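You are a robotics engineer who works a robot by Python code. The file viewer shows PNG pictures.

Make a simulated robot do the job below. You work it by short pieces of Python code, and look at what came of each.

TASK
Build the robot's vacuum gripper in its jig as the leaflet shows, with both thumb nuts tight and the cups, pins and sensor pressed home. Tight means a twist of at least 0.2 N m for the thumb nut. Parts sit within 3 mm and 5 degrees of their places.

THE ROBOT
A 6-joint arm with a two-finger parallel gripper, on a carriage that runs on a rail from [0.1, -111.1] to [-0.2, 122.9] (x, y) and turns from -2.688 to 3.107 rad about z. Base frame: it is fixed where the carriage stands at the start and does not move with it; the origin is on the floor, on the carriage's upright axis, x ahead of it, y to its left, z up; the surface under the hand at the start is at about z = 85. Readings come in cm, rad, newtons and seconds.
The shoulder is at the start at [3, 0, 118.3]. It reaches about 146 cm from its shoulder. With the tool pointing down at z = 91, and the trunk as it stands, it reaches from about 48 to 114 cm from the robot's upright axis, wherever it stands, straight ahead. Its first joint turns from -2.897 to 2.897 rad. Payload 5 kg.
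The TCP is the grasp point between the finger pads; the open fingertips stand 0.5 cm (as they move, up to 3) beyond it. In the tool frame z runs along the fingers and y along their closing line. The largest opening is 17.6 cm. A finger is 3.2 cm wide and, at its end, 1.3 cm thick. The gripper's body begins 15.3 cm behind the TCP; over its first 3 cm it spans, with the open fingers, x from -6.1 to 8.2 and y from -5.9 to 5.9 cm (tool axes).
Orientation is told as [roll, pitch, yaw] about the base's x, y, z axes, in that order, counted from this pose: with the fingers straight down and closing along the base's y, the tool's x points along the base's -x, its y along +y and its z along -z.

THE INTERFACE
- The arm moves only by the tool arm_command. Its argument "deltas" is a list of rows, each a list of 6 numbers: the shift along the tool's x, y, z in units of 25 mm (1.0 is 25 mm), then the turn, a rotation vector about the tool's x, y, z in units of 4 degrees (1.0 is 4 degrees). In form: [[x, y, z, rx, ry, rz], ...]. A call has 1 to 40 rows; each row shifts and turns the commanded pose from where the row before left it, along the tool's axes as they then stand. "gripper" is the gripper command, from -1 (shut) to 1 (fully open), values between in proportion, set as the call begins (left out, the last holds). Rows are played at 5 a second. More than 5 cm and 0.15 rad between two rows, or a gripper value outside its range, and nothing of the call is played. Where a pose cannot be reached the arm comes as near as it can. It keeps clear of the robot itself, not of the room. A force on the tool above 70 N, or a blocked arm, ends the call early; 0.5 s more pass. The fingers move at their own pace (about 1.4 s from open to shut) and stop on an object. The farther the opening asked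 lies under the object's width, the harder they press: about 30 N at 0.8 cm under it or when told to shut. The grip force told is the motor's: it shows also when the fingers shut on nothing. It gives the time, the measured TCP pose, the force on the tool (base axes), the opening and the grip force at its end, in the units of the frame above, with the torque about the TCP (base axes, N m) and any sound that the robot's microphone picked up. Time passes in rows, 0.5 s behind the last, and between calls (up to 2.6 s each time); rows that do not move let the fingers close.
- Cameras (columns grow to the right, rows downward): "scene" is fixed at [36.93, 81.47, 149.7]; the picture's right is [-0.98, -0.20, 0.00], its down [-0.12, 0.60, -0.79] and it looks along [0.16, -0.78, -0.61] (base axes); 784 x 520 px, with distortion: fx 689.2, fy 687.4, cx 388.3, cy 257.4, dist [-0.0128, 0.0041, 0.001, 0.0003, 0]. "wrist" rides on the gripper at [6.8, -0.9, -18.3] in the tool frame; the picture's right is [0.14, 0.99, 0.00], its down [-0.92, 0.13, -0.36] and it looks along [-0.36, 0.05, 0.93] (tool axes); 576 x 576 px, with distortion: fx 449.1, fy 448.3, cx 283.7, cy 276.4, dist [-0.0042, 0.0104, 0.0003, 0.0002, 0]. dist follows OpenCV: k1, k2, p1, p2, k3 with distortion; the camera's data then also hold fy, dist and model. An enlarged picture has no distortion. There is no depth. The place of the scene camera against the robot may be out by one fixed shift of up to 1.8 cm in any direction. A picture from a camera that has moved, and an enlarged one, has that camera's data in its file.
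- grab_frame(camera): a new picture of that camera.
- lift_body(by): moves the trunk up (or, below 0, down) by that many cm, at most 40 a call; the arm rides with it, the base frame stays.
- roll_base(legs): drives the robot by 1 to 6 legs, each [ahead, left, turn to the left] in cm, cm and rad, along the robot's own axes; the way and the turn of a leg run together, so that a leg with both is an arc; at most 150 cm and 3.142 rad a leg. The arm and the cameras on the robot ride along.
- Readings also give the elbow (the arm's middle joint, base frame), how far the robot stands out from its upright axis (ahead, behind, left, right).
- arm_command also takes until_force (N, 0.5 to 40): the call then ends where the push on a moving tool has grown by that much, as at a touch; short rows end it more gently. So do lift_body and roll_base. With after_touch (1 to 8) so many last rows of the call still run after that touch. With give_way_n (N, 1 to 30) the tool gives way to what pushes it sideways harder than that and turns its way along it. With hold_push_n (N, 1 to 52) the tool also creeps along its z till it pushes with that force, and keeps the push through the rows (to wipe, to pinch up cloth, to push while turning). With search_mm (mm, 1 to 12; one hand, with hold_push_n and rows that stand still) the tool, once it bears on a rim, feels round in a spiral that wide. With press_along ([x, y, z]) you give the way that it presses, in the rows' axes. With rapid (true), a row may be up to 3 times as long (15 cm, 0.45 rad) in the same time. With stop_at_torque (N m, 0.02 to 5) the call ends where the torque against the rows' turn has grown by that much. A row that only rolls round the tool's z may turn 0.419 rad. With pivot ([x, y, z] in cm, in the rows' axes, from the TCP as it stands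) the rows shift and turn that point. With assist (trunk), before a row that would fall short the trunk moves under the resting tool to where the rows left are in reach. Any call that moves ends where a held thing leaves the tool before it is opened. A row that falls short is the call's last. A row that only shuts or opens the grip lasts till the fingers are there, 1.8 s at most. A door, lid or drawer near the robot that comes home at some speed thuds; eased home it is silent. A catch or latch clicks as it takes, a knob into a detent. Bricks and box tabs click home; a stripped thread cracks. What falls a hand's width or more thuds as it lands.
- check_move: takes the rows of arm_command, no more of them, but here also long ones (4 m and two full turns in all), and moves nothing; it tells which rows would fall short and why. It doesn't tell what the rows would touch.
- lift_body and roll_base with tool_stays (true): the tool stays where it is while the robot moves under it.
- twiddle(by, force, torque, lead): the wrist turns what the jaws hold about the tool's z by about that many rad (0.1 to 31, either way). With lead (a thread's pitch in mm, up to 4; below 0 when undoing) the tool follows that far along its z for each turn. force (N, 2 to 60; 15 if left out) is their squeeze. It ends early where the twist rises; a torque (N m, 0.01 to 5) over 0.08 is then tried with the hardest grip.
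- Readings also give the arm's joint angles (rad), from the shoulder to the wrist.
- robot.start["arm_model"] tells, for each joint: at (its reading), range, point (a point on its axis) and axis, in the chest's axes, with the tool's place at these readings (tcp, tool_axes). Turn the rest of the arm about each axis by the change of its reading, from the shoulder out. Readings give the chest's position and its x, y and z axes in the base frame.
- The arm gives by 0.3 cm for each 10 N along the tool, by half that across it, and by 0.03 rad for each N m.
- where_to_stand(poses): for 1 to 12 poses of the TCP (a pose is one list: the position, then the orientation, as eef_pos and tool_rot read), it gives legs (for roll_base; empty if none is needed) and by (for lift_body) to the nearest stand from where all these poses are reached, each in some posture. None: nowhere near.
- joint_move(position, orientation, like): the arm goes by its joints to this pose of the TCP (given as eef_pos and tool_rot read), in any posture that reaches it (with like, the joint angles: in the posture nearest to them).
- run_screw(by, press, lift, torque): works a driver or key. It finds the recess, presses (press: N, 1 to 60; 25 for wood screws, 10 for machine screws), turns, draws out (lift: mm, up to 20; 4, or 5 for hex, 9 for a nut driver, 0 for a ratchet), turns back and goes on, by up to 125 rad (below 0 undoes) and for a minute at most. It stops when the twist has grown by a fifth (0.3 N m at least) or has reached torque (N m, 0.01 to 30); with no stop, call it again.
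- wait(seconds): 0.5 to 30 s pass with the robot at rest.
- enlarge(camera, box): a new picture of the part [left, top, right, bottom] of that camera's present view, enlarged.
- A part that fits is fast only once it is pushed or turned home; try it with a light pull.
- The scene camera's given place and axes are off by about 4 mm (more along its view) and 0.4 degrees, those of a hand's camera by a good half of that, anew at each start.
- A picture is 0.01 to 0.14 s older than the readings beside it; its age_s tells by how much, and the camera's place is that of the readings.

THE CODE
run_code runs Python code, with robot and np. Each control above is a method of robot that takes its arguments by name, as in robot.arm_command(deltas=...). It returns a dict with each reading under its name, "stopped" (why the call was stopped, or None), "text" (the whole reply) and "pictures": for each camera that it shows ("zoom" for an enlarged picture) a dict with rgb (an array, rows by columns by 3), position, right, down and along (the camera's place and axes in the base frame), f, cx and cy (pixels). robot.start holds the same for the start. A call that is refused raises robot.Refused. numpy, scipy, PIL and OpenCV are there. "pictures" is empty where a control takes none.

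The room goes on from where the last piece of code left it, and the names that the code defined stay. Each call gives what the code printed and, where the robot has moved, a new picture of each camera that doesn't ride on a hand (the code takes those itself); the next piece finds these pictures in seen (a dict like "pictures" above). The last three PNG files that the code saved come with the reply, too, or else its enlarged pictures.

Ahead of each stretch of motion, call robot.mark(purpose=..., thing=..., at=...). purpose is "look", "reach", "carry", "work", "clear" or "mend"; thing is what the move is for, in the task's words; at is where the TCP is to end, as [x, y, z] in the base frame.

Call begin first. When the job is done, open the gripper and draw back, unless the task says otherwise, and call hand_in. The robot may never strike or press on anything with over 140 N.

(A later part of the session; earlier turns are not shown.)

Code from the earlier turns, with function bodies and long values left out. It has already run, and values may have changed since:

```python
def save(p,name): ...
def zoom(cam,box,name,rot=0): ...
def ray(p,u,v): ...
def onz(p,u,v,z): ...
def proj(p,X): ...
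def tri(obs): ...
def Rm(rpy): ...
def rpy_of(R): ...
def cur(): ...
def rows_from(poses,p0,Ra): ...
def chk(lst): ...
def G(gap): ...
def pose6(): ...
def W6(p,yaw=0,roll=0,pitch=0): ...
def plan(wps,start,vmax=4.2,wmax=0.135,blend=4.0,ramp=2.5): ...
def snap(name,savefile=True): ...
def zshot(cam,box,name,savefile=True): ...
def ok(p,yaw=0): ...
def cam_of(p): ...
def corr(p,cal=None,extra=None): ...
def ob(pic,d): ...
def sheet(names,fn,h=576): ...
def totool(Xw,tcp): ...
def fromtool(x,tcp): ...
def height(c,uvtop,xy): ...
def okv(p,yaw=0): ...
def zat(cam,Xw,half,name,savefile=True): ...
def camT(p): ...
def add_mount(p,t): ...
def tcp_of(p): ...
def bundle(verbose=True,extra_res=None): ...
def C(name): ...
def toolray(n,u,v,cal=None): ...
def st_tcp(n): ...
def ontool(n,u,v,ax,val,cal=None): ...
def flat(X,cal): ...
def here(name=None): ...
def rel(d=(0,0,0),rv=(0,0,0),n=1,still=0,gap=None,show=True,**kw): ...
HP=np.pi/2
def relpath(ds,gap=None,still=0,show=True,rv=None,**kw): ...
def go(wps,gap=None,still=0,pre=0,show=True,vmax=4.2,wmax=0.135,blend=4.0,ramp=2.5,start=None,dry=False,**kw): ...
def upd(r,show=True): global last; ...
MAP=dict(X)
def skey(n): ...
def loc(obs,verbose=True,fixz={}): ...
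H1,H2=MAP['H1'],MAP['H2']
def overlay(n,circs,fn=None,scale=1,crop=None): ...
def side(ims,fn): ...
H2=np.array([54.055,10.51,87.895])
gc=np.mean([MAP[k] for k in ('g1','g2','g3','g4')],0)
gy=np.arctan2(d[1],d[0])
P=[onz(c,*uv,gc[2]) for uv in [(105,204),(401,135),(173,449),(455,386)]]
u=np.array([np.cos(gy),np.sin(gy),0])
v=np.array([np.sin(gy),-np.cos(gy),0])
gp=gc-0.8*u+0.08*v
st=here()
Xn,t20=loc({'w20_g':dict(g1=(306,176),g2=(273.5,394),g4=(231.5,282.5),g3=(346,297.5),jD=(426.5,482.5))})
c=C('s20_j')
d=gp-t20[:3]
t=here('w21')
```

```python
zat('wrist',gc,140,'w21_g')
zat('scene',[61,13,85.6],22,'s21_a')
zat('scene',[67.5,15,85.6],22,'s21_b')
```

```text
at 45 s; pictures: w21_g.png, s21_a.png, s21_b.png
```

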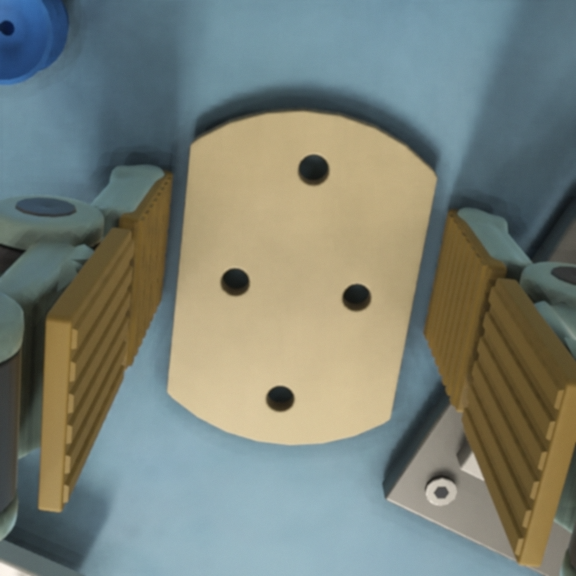

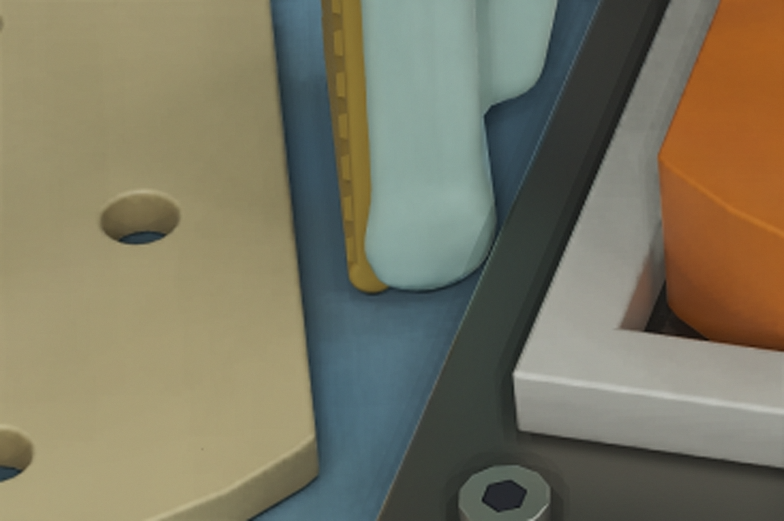

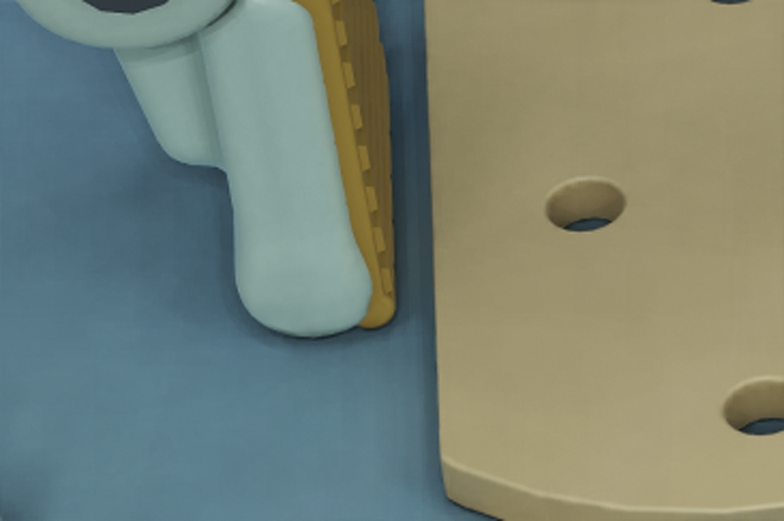

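```python
Xn,t21=loc({'w21_g':dict(g1=(313.5,169.5),g2=(280.5,398.5),g4=(235.5,282),g3=(356.5,297),jD=(441,492),fb_=(425,334)),'s21_a':dict(fb_=(349,278))})
print(totool(gc,t21))
rel((0.06,0.02,-0.1),still=1)
rel(still=3,gap=4.6)
t=here('w22')
zat('wrist',gc,140,'w22_g')
zat('scene',gc+[0,0,0.5],45,'s22_g')
```

```text
stn [ 0.145  0.062 -0.04   0.65  -1.437 -1.357] tcp [64.899 12.909 87.957  0.     0.002  1.936] {'w21_g': 1.8, 's21_a': 0.4}
   fb_ [61.33  13.232 85.531] tool [-1.581  3.219  2.424]
[-0.771 -0.009  2.187]
t 45.2 pos [64.91, 13.16, 87.93] rot [-0.001, 0.0, 1.938] F [-1.1, 0.1, 3.9] T [0.03, 0.0, 0.01] gap 6.34 gf 0.2
t 47.0 pos [65.06, 13.14, 88.15] rot [0.001, -0.001, 1.938] F [-0.3, -1.0, 1.8] T [0.05, 0.04, 0.06] gap 5.62 gf 29.1
    ['mean force: [-0.52, -0.42, 3.09]']
at 47 s; pictures: scene, w22_g.png, s22_g.png
```

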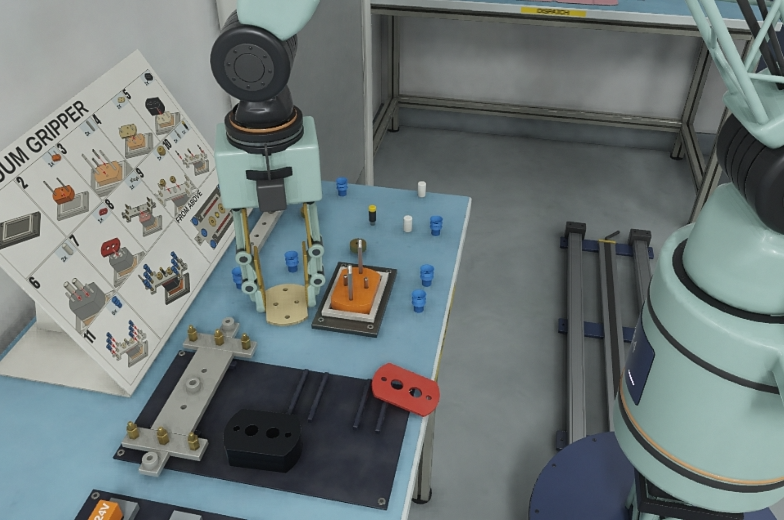

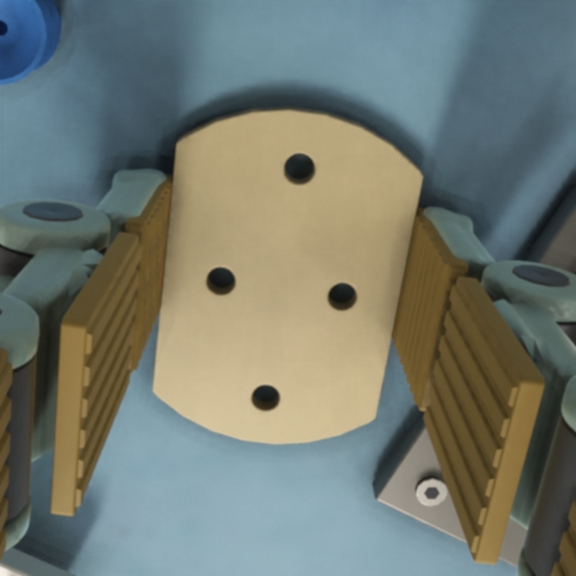

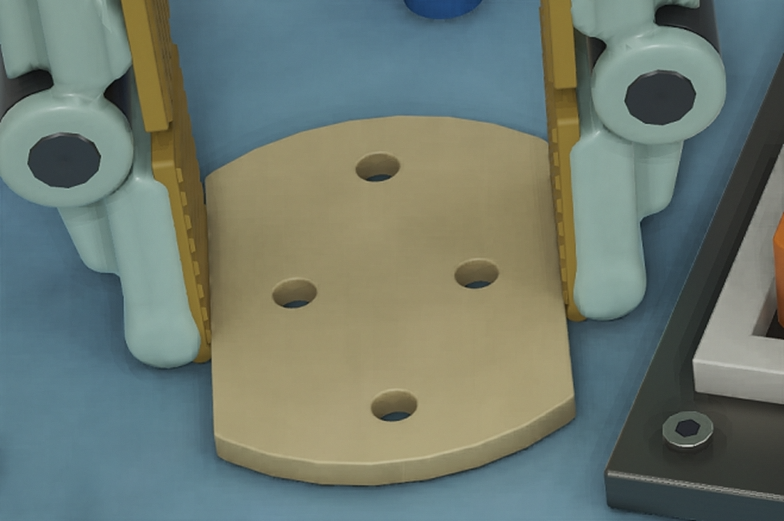

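```python
Hh={k:ontool('w22_g',*uv,2,2.17) for k,uv in dict(g1=(299.5,168),g2=(265.5,397.5),g4=(221,280.5),g3=(342,296)).items()}
gt=np.mean(list(Hh.values()),0); print(Hh,gt)
AC=np.array([55.525,10.515,0])
p=AC-Rm([0,0,HP])@gt; p[2]=96.85
robot.mark(purpose='carry',thing='gasket plate',at=[p[0],p[1],90.45])
st=here()
go([W6((st[0],st[1],97.6),1.80),W6((p[0],p[1],97.6),HP),W6(p,HP)],blend=[2.5,0.5],still=1,start=st)
t=here('w23')
zat('wrist',[55.5,10.5,93.5],130,'w23_g')
zat('scene',[55.5,10.5,94],45,'s23_g')
zshot('wrist',[170,40,420,290],'w23_j')
```

```text
{'g1': array([2.209, 0.023, 2.17 ]), 'g2': array([-3.585,  0.019,  2.17 ]), 'g4': array([-0.689, -1.418,  2.17 ]), 'g3': array([-0.687,  1.46 ,  2.17 ])} [-0.688  0.021  2.17 ]
t 49.2 pos [55.38, 9.69, 96.59] rot [0.002, 0.003, 1.569] F [0.0, -0.4, -0.1] T [-0.01, -0.05, 0.0] gap 5.62 gf 28.5
    err [-0.132 -0.164 -0.258  0.001  0.004 -0.001]
at 49 s; pictures: scene, w23_g.png, s23_g.png, w23_j.png
```

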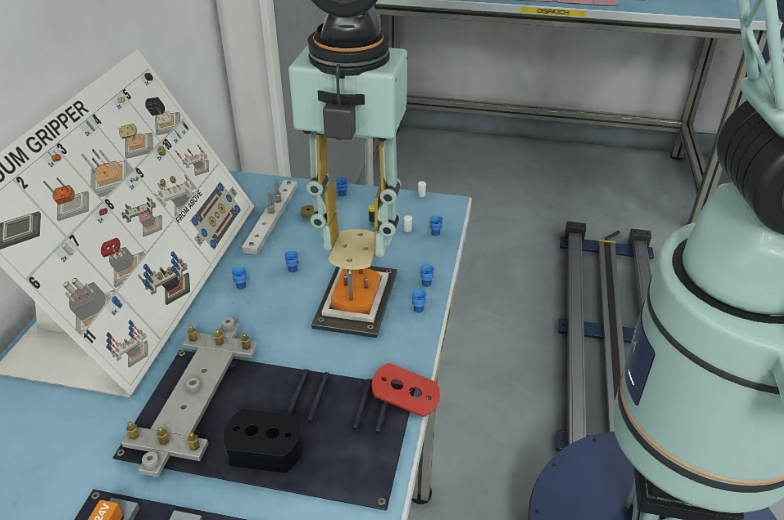

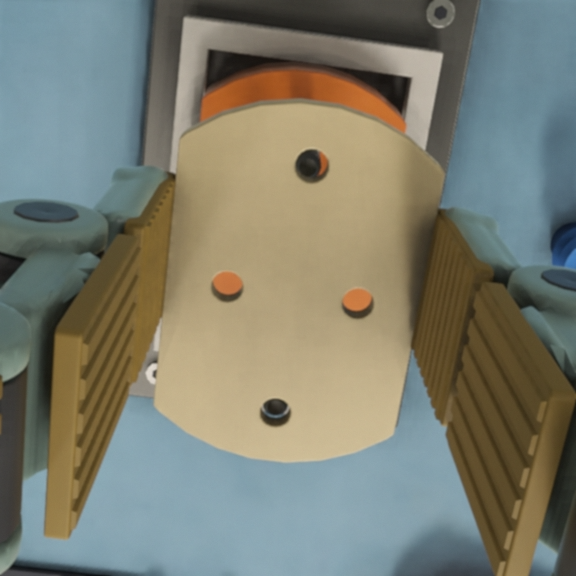

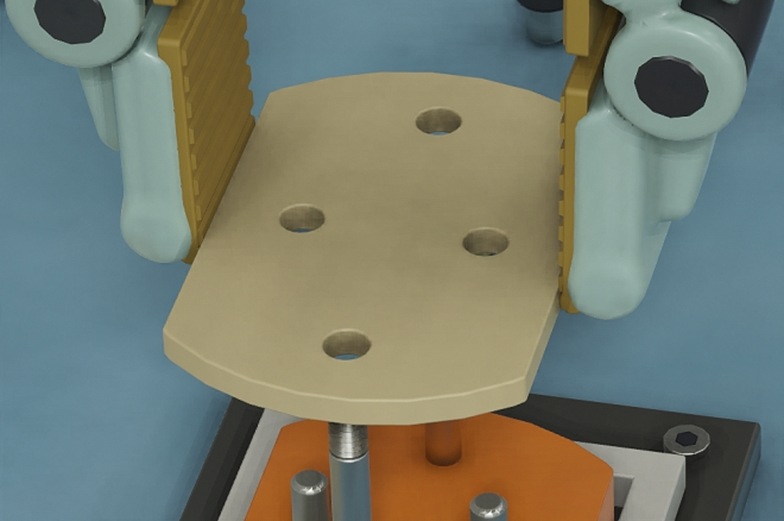

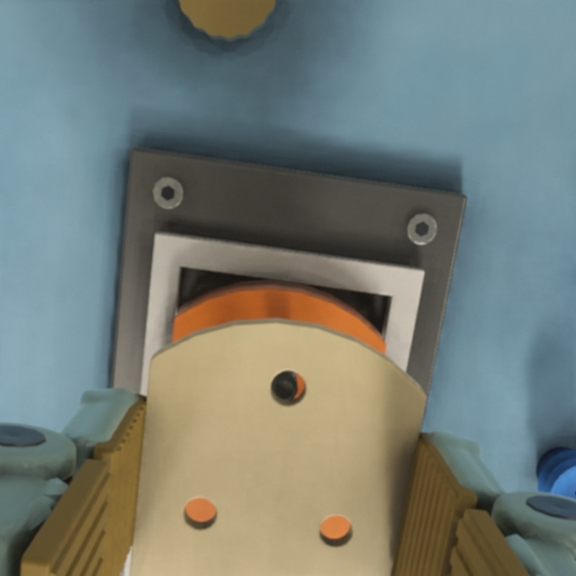

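```python
Xn,t23=loc({'w23_j':dict(jC=(168,193),jA=(422,229),oc=(156,233),oa=(425,270),ic=(181,267),ia=(392,296)),
 'w23_g':dict(G1=(311.5,165),G2=(276,411.5),G4=(227.5,285.5),G3=(357.5,302.5)),
 's23_g':dict(G1=(439,120.5),G2=(347,344),G4=(302,218),G3=(485.5,242))})
MAP['S1']=np.array([55.496,13.414,93.8]); MAP['S2']=np.array([55.55,7.615,93.8])
print(MAP['S1']-Xn['G2'],MAP['S2']-Xn['G1'])
zat('wrist',MAP['S1'],48,'w23_a',False); zat('wrist',MAP['S2'],48,'w23_b',False)
cs=[(MAP['S1'],0.19,'lime'),(MAP['S2'],0.19,'lime'),(Xn['G1'],0.35,'red'),(Xn['G2'],0.35,'red')]
side([overlay('w23_a',cs,scale=3,crop=(188,188,388,388)),overlay('w23_b',cs,scale=3,crop=(188,188,388,388))],'a.png')
```

```text
stn [ 0.055  0.005  0.063  0.36  -1.249 -0.472] tcp [55.529  9.649 96.658 -0.     0.004  1.57 ] {'w23_j': 0.5, 'w23_g': 0.5, 's23_g': 0.4}
   G1 [55.499  7.433 94.475] tool [2.207 0.027 2.192]
   G2 [55.503 13.214 94.456] tool [-3.574  0.031  2.188]
   G3 [54.066 10.331 94.452] tool [-0.689  1.464  2.203]
   G4 [56.95  10.32  94.462] tool [-0.682 -1.42   2.194]
[-0.007  0.2   -0.656] [ 0.051  0.182 -0.675]
at 49 s; pictures: a.png
```

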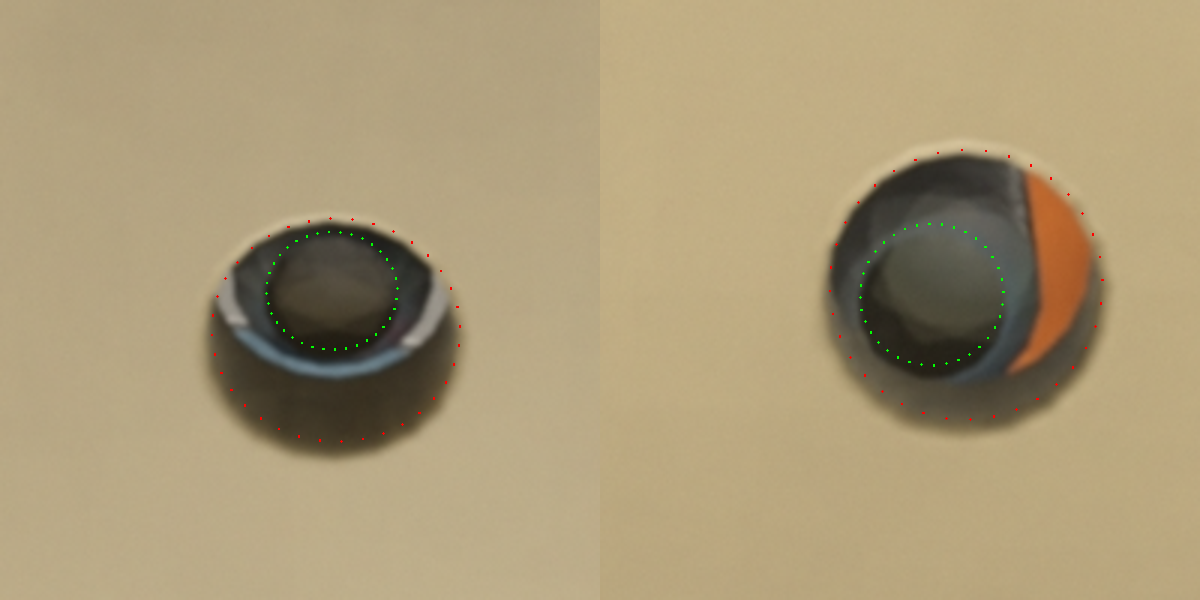

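```python
relpath([(0.025,0.16,0),(0,0,-0.1)]+[(0,0,-0.2)]*3+[(0,0,-0.5)]*7+[(0,0,-0.25)]*3+[(0,0,-0.4)]*2+[(0,0,-0.2)]*4,rv=(0,0,0.009),until_force=5)
t=here('w24'); print(t,t[2]-t23[2])
zat('wrist',[55.5,10.5,t[2]-2.2],130,'w24_g')
zat('scene',[55.5,10.5,t[2]-1.5],55,'s24_g')
```

```text
t 52.8 pos [55.47, 10.02, 92.21] rot [0.0, 0.004, 1.579] F [0.0, -1.1, -0.1] T [-0.05, 0.03, -0.01] gap 5.62 gf 28.5
    ["stopped in row 16: the force on the tool changed by as much as was asked; the commanded pose now lies on the row's line, as far along as the tool got"]
[55.483  9.939 92.176 -0.001  0.004  1.578] -4.4825180231786135
at 53 s; pictures: scene, w24_g.png, s24_g.png
```

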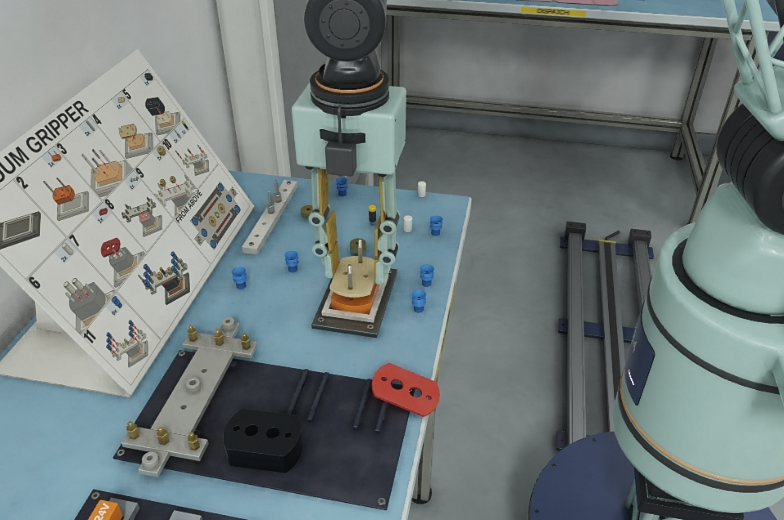

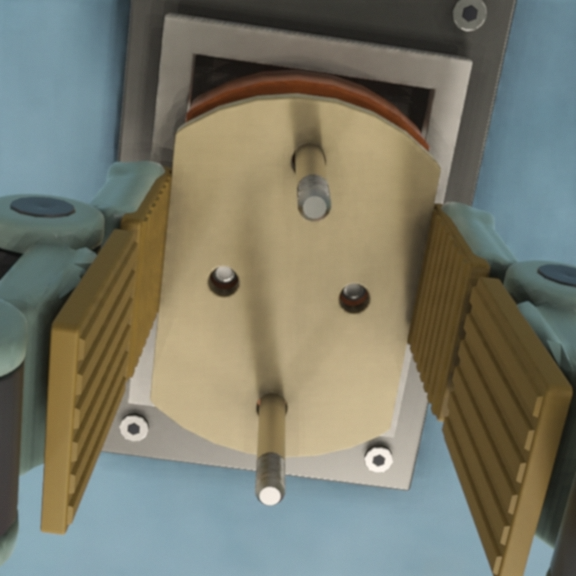

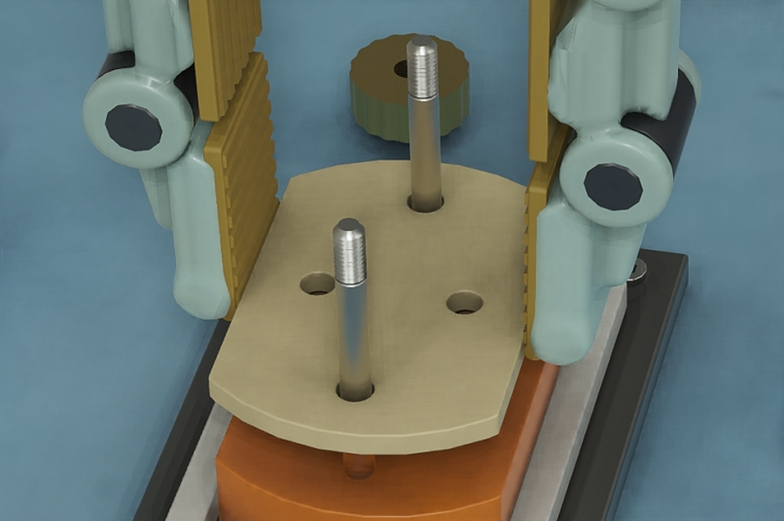

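```python
Xn,t24=loc({'w24_g':dict(jA=(470,14),jD=(134.5,427.5),jB=(378.5,459.5),oc=(165,14),oa=(472,60),ic=(194,54),ia=(434,89),G4=(224,280.5),G3=(354.5,298),S1_=(269.5,495),S2_=(314,206)),
 's24_g':dict(G4=(318,283),G3=(464.5,302),S1_=(349,223.5),S2_=(421.5,39.5))})
DA=np.array([56.992,10.511,89.45]);DB=np.array([54.087,10.518,89.45])
zat('wrist',DA,48,'w24_a',False); zat('wrist',DB,48,'w24_b',False)
cs=[(DA,0.19,'lime'),(DB,0.19,'lime'),(Xn['G3'],0.35,'red'),(Xn['G4'],0.35,'red')]
side([overlay('w24_a',cs,scale=3,crop=(188,188,388,388)),overlay('w24_b',cs,scale=3,crop=(188,188,388,388))],'a.png')
```

```text
stn [ 0.031  0.027  0.029  0.494 -0.849  1.389] tcp [55.534  9.893 92.172 -0.002  0.004  1.579] {'w24_g': 0.8, 's24_g': 0.2}
   G3 [54.061 10.578 89.948] tool [-0.706  1.472  2.219]
   G4 [56.952 10.589 89.947] tool [-0.692 -1.419  2.226]
   S1_ [55.481 13.425 93.842] tool [-3.526  0.019 -1.683]
   S2_ [55.522  7.631 93.842] tool [ 2.268  0.027 -1.662]
at 53 s; pictures: a.png
```

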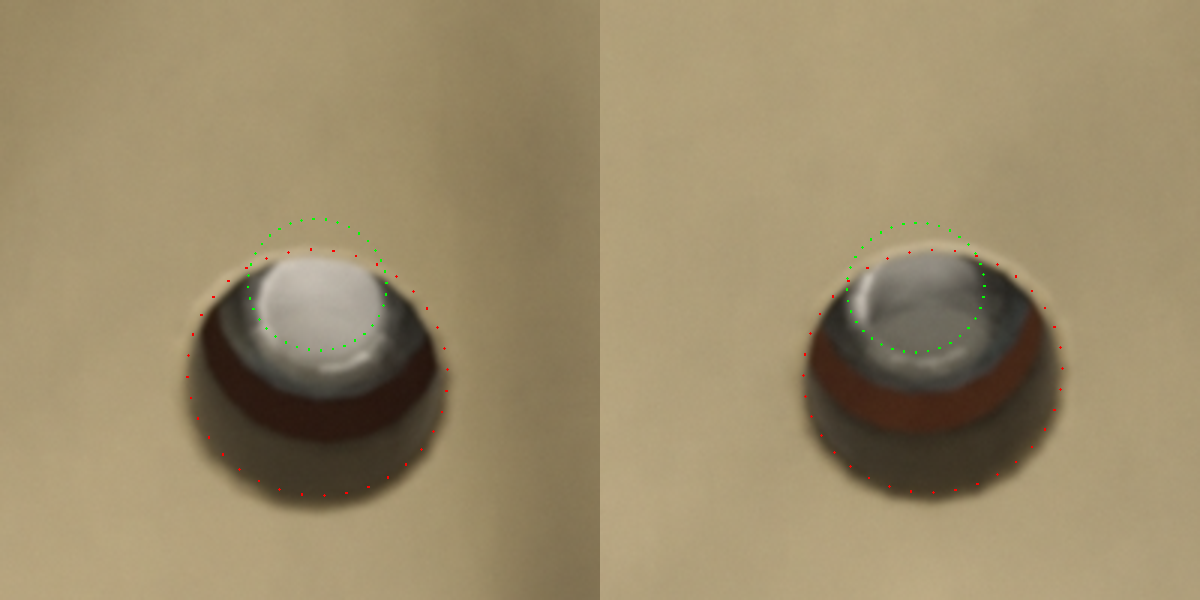

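```python
relpath([(0.015,-0.075,0),(0,0,0)]+[(0,0,-0.15)]*3+[(0,0,-0.3)]*3+[(0,0,-0.15)]*6,until_force=6)
t=here('w25'); print(t,t[2]-t24[2])
zat('wrist',[55.5,10.5,t[2]-2.2],130,'w25_g')
zat('scene',[55.5,10.5,t[2]-0.5],60,'s25_g')
```

```text
t 55.7 pos [55.53, 9.84, 90.65] rot [0.0, 0.002, 1.579] F [0.6, -0.5, -0.2] T [0.03, -0.02, 0.01] gap 5.62 gf 29.6
    ["stopped in row 12: the force on the tool changed by as much as was asked; the commanded pose now lies on the row's line, as far along as the tool got"]
[55.532  9.827 90.633  0.     0.002  1.579] -1.5392993086947655
at 56 s; pictures: scene, w25_g.png, s25_g.png
```

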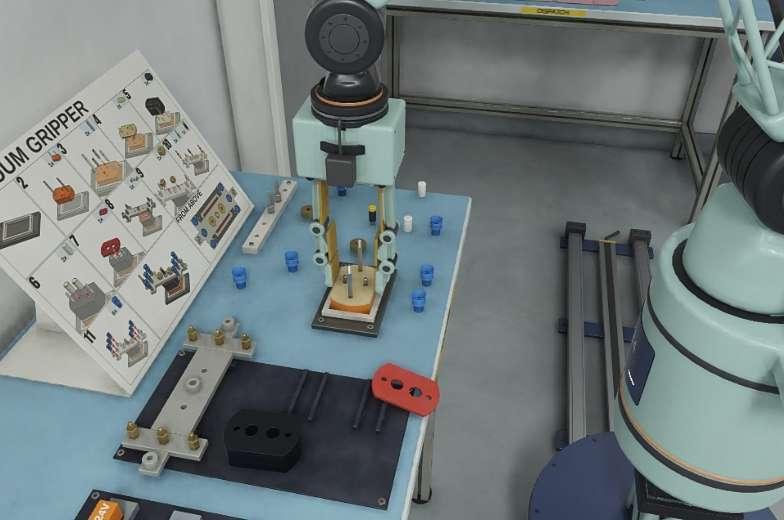

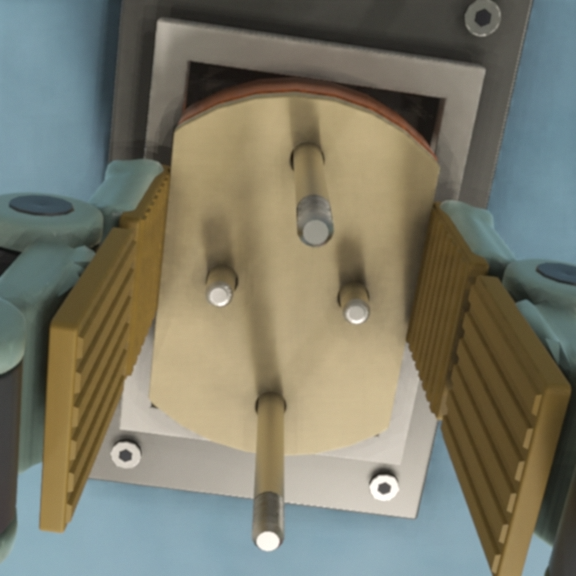

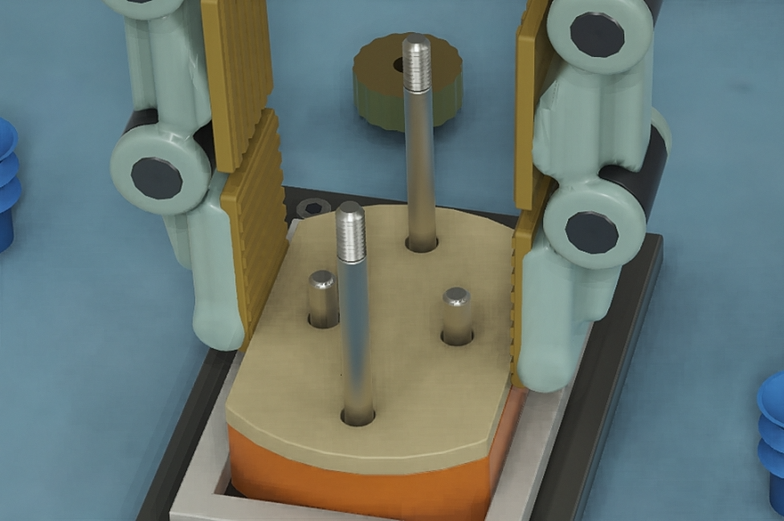

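```python
kc=np.mean([MAP[k] for k in ('k1','k2','k3','k4')],0); d=MAP['k1']-MAP['k4']; ky=np.arctan2(d[1],d[0]); print(kc,ky)
robot.mark(purpose='reach',thing='black block',at=[kc[0],kc[1],89.6])
st=here()
go([W6((st[0],st[1]+0.5,95),HP),W6((56,17,97),HP),W6((kc[0],kc[1],95),ky),W6((kc[0],kc[1],92),ky)],gap=7.0,pre=2,blend=[2,3,2],start=st)
t=here('w26')
zat('wrist',kc,130,'w26_k')
zat('scene',[55.5,10.5,89.8],65,'s26_j')
zat('wrist',[69.9,35,87],140,'w26_fr')
```

```text
[59.371 37.302 88.585] 0.06143023196146168
t 60.2 pos [59.24, 37.26, 92.07] rot [0.004, 0.003, 0.062] F [0.2, -0.9, 0.1] T [-0.03, -0.01, 0.04] gap 7.04 gf 0.0
    err [-0.069 -0.131  0.051  0.004  0.003 -0.001]
at 60 s; pictures: scene, w26_k.png, s26_j.png, w26_fr.png
```

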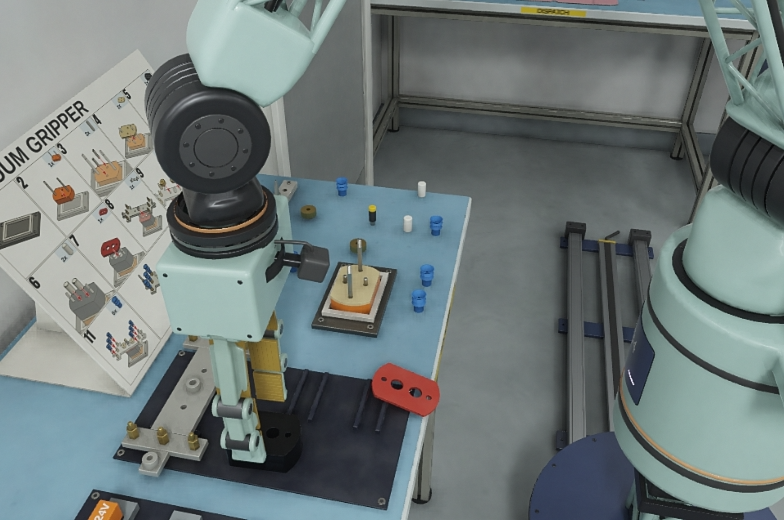

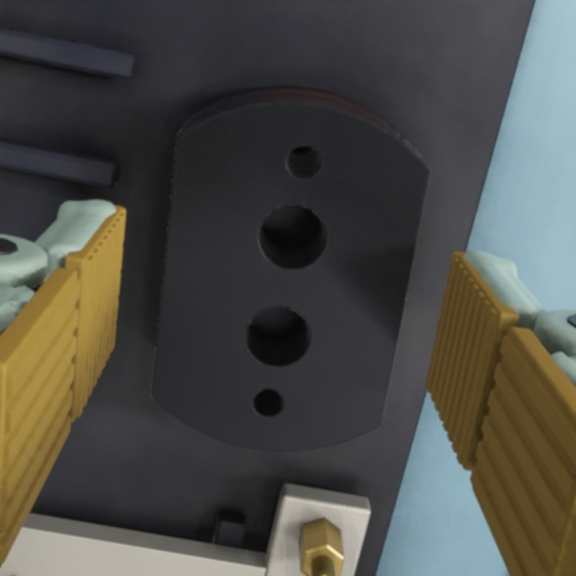

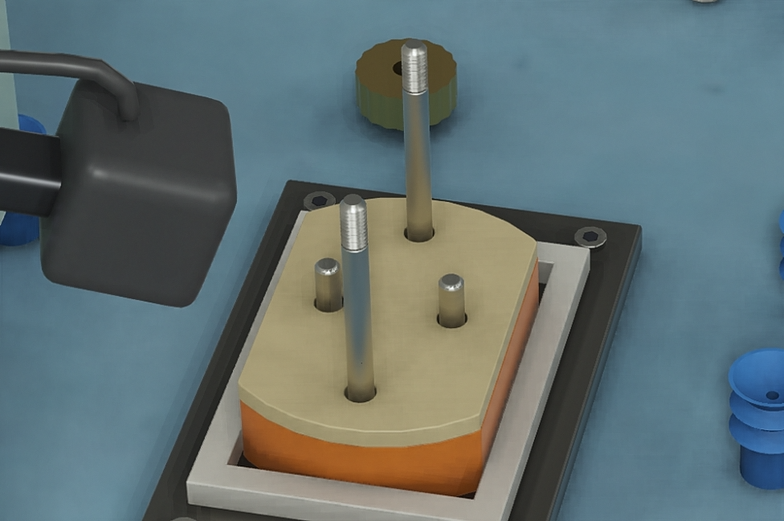

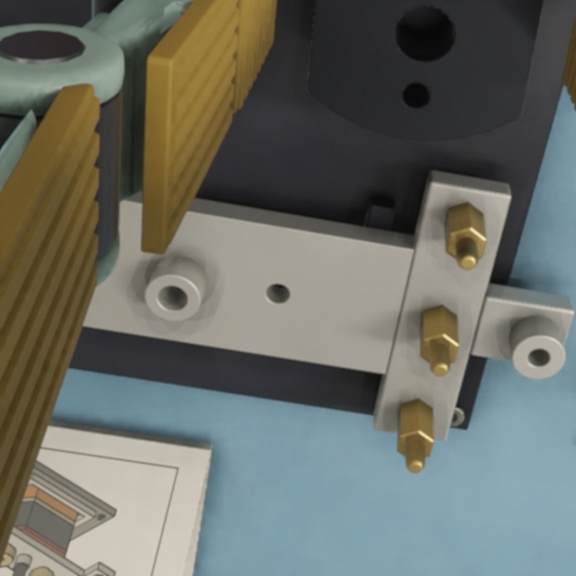

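```python
Xn,t26=loc({'w26_k':dict(k1=(268.5,402.5),k2=(279,335.5),k3=(293,236.5),k4=(303.5,162.5)),'w26_fr':dict(fbc=(172.5,298.5),fh2=(278,293.5),fb2=(539,357.5))})
tgt=W6((kc[0],kc[1]-0.03,89.6),ky,roll=0.001,pitch=0.001)
go([tgt],start=t26,vmax=2)
rel(still=3,gap=4.6)
t=here('w27'); print(t)
zat('wrist',kc,140,'w27_k')
c=C('s26_j'); print('dowel tops',onz(c,327.5,264.5,89.47),onz(c,451.5,280.5,89.47),'studs',onz(c,353,200,93.82),onz(c,414,45,93.82))
```

```text
stn [ 0.032  0.033 -0.048  1.142  0.981  1.187] tcp [59.376 37.145 91.98   0.005  0.004  0.061] {'w26_k': 1.1, 'w26_fr': 0.7}
t 61.5 pos [59.33, 37.4, 89.66] rot [0.005, -0.006, 0.064] F [-0.7, 0.9, 0.0] T [0.02, 0.0, 0.02] gap 7.04 gf 0.0
    err [-0.078  0.098  0.03   0.003 -0.006  0.002]
t 62.9 pos [59.32, 37.41, 89.67] rot [0.003, -0.006, 0.064] F [0.4, 0.7, -0.1] T [-0.01, -0.09, 0.0] gap 5.61 gf 28.2
    ['mean force: [-0.1, 0.19, -0.01]']
[59.283 37.383 89.64   0.003 -0.005  0.063]
dowel tops [57.014 10.561 89.47 ] [54.114 10.543 89.47 ] studs [55.523 13.439 93.82 ] [55.57   7.677 93.82 ]
at 63 s; pictures: scene, w27_k.png
```

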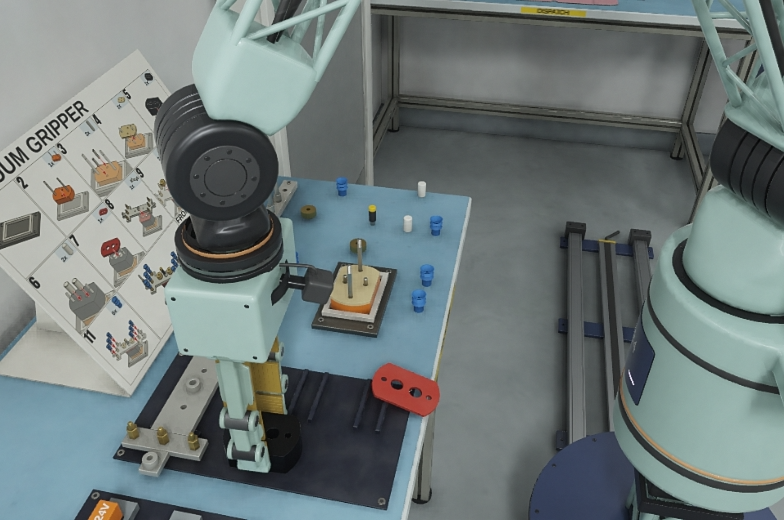

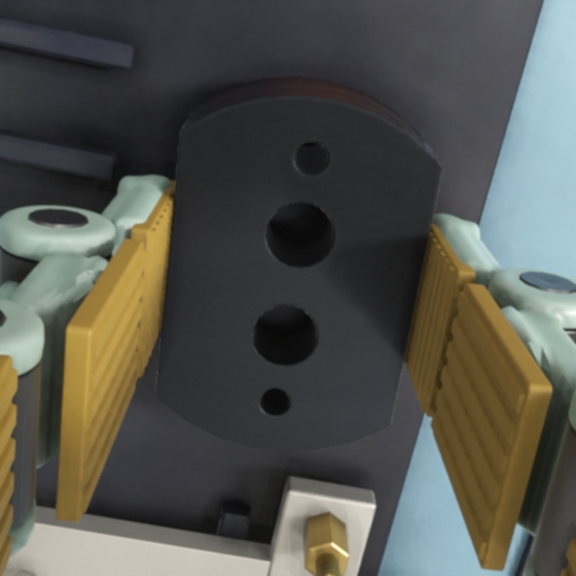

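```python
Hh={k:ontool('w27_k',*uv,2,1.05) for k,uv in dict(k1=(275.5,401.5),k2=(286,334.5),k3=(300.5,234.5),k4=(312,158.5)).items()}
kt=np.mean(list(Hh.values()),0); print(Hh,kt)
AC=np.array([55.545,10.54,0])
p=AC-Rm([0,0,HP+0.008])@kt; p[2]=98.25
robot.mark(purpose='carry',thing='black block',at=[p[0],p[1],92.25])
st=here()
go([W6((st[0],st[1],95),0.063,pitch=-0.003),W6((56.5,19,99.2),1.3,pitch=-0.003),W6((p[0],p[1],99.2),HP+0.008,pitch=-0.003),W6(p,HP+0.008,pitch=-0.003)],blend=[3,3,0.6],still=1,start=st)
t=here('w28')
zat('wrist',[55.5,10.5,97],140,'w28_k')
zat('scene',[55.5,10.5,95],50,'s28_k')
zshot('wrist',[170,30,420,280],'w28_j')
```

```text
{'k1': array([-2.944,  0.035,  1.05 ]), 'k2': array([-1.237,  0.047,  1.05 ]), 'k3': array([1.134, 0.038, 1.05 ]), 'k4': array([2.812, 0.042, 1.05 ])} [-0.059  0.04   1.05 ]
t 66.4 pos [55.64, 10.65, 98.28] rot [-0.001, 0.003, 1.583] F [0.6, -0.4, -3.9] T [-0.04, 0.03, 0.02] gap 5.61 gf 27.5
    err [-0.01   0.148  0.028 -0.002  0.005  0.002]
at 66 s; pictures: scene, w28_k.png, s28_k.png, w28_j.png
```

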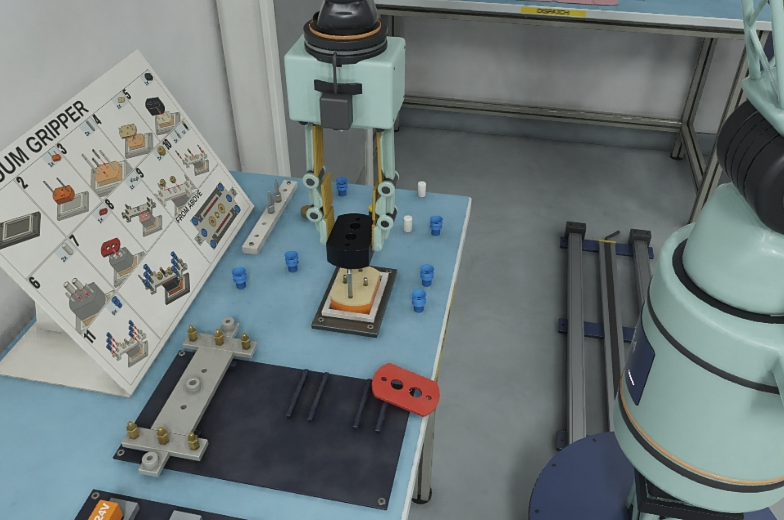

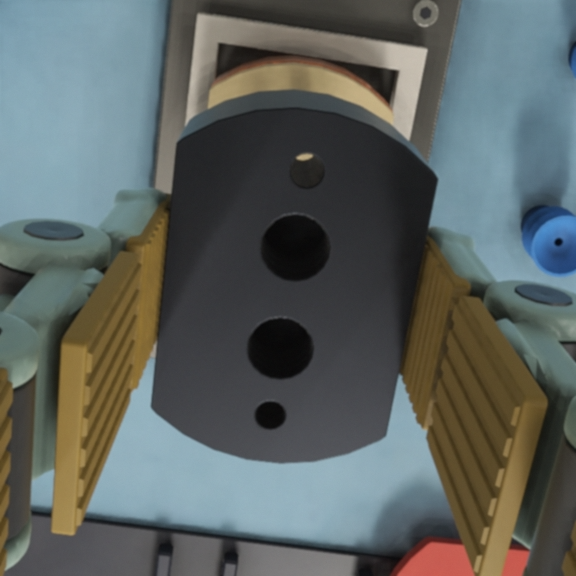

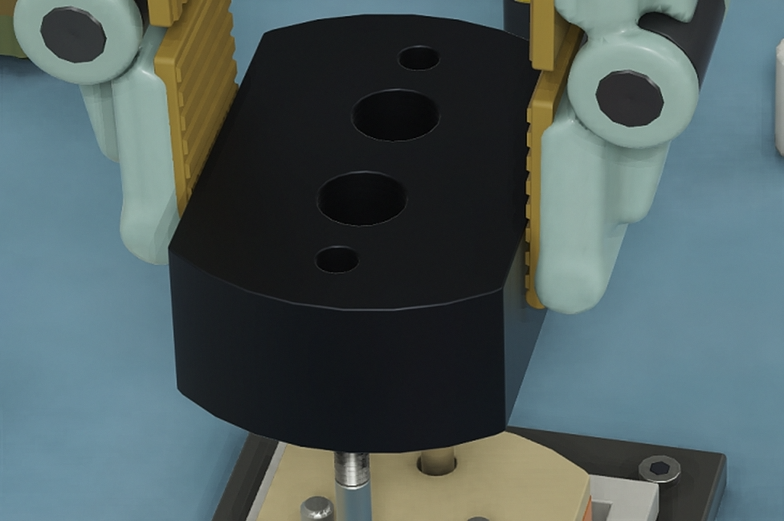

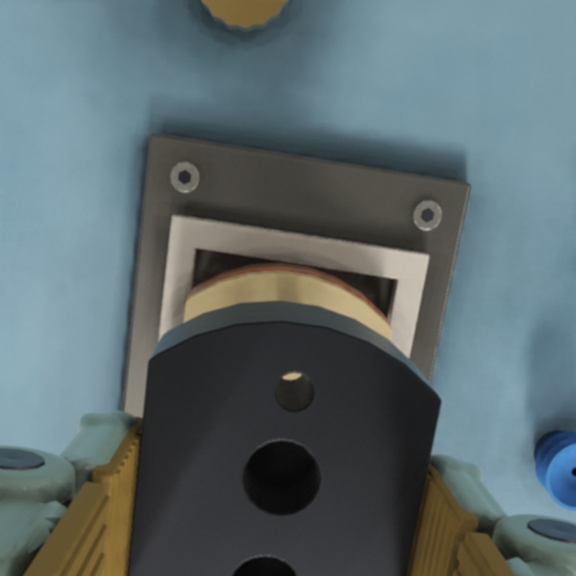

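```python
Xn,t28=loc({'w28_j':dict(jC=(185,177),jA=(427.5,215),oc=(173,214),oa=(430,255),ic=(196,248),ia=(398,280)),
 'w28_k':dict(K4=(307.5,171),K3=(295.5,247),K2=(280.5,347.5),K1=(270.5,415),Kc1=(151,407),Kc3=(386,436)),
 's28_k':dict(K4=(419,57.5),K3=(395.5,114.5),K2=(362,198),K1=(337,258.5),Kc1=(169,248),Kc3=(503,288))})
S1=np.array([55.515,13.44,93.82]); S2=np.array([55.56,7.655,93.82])
print(S1-Xn['K1'],S2-Xn['K4'])
c=C('s28_k'); print(height(c,(178,388),Xn['Kc1'][:2]),height(c,(505,431),Xn['Kc3'][:2]))
```

```text
stn [ 0.133 -0.011  0.017 -0.64  -0.733  1.752] tcp [55.645 10.585 98.289 -0.003  0.002  1.582] {'w28_j': 0.8, 'w28_k': 0.4, 's28_k': 0.3}
   K1 [55.591 13.546 97.243] tool [-2.964  0.024  1.039]
   K2 [55.609 11.834 97.231] tool [-1.252  0.025  1.055]
   K3 [55.636  9.443 97.255] tool [1.139 0.026 1.036]
   K4 [55.641  7.762 97.279] tool [2.82  0.039 1.016]
   Kc1 [58.355 13.77  97.201] tool [-3.157 -2.743  1.088]
   Kc3 [52.805 13.709 97.193] tool [-3.159  2.808  1.081]
[-0.076 -0.106 -3.423] [-0.081 -0.107 -3.459]
[58.361 13.772 94.316] [52.821 13.712 94.257]
at 66 s; pictures: none, as the robot has not moved
```

```python
relpath([(-0.07,-0.05,-0.15),(0,0,-0.15)]+[(0,0,-0.2)]*3+[(0,0,-0.5)]*7+[(0,0,-0.25)]*3+[(0,0,-0.3)]*2+[(0,0,-0.2)]*5,until_force=7)
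t=here('w29'); print(t,t[2]-t28[2])
zat('wrist',[55.5,10.5,t[2]-1.05],140,'w29_k')
zat('scene',[55.5,10.5,t[2]-2.5],60,'s29_k')
```

```text
t 70.9 pos [55.52, 10.45, 92.48] rot [-0.004, -0.001, 1.58] F [0.9, -0.4, -2.5] T [-0.02, 0.02, 0.0] gap 5.61 gf 27.1
    ["stopped in row 20: the force on the tool changed by as much as was asked; the commanded pose now lies on the row's line, as far along as the tool got"]
[55.446 10.484 92.507 -0.003 -0.001  1.58 ] -5.782021512308319
at 71 s; pictures: scene, w29_k.png, s29_k.png
```

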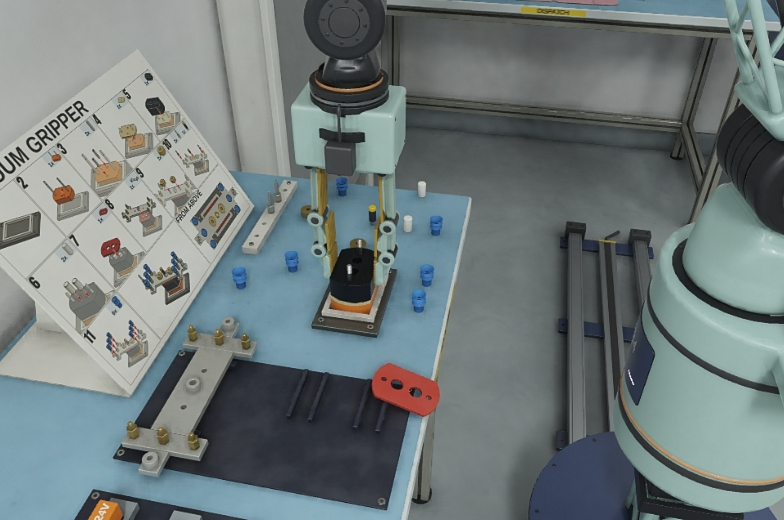

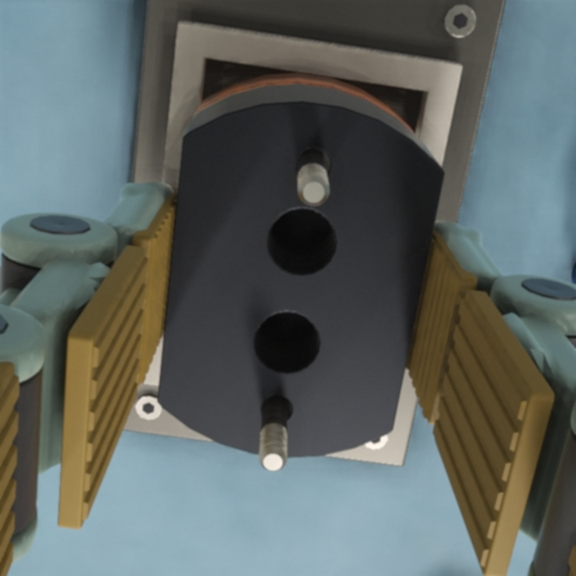

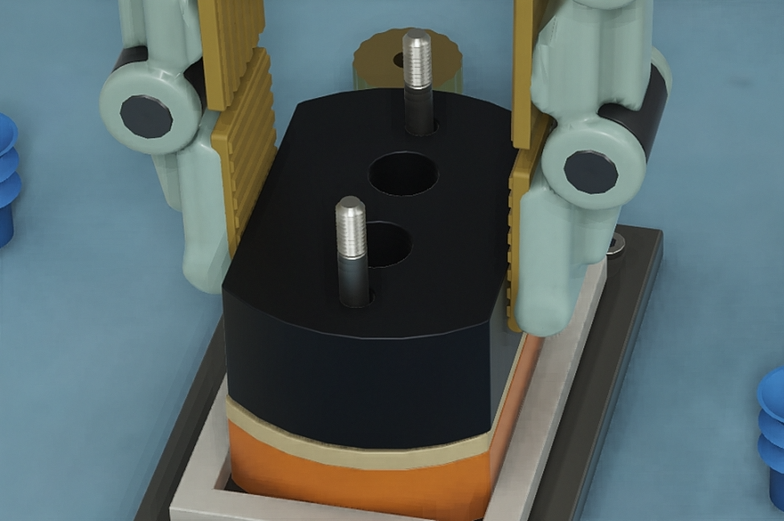

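```python
F2,e=tri([(C('w15_fD'),100,152),(C('w1_sens'),724-576,204),(C('s_small'),464.5,268)]); print(F2,e)
F1=onz(C('s_small'),543.5,75,F2[2]); print(F1)
c=C('s_small'); print('dia',np.linalg.norm(onz(c,440,272,F2[2])-onz(c,489.5,272,F2[2])),'bottom',height(c,(463,338),F2[:2]))
SE,e=tri([(C('w15_sn'),674-576,91.5),(C('w1_nuts'),127,103),(C('s_small'),264.5,208)]); print('sensor',SE,e)
robot.mark(purpose='reach',thing='white filter',at=[F2[0],F2[1],F2[2]+1.8])
st=here()
go([W6((st[0],st[1]-0.5,95.5),HP),W6((54.5,4,96.5),HP)],gap=7.0,pre=2,blend=2,start=st)
t=here('w30')
zat('wrist',[55.5,10.5,91.2],120,'w30_k')
zat('scene',[55.5,10.5,90.5],55,'s30_k')
go([W6((F2[0],F2[1],94.5),HP),W6((F2[0],F2[1],F2[2]+3.6),HP)],gap=2.6,blend=2,still=1)
t=here('w31')
zat('wrist',F2,70,'w31_f',False); zat('scene',F2+[0,0,0.3],35,'s31_f',False); sheet(['w31_f','s31_f'],'a.png')
```

```text
[51.543 -7.556 87.788] [np.float64(0.015064950982947058), np.float64(0.016346569227429452), np.float64(0.011604401884435442)]
[ 51.086 -18.144  87.788]
dia 1.3835936537665807 bottom [51.547 -7.555 85.399]
sensor [57.346 -7.925 88.742] [np.float64(0.03568708423467644), np.float64(0.05008605393439538), np.float64(0.03935030899494236)]
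t 73.1 pos [54.56, 3.92, 96.52] rot [0.003, -0.009, 1.57] F [-0.4, -0.8, 0.5] T [0.04, 0.03, -0.01] gap 6.97 gf 0.1
    err [ 0.072 -0.076 -0.015  0.004 -0.007 -0.001]
t 75.0 pos [51.5, -7.54, 91.47] rot [-0.001, 0.009, 1.573] F [0.0, 0.7, -0.8] T [0.03, -0.03, -0.03] gap 2.54 gf 0.1
    err [-0.052  0.03   0.088 -0.001  0.01   0.001]
at 75 s; pictures: scene, w30_k.png, s30_k.png, a.png
```

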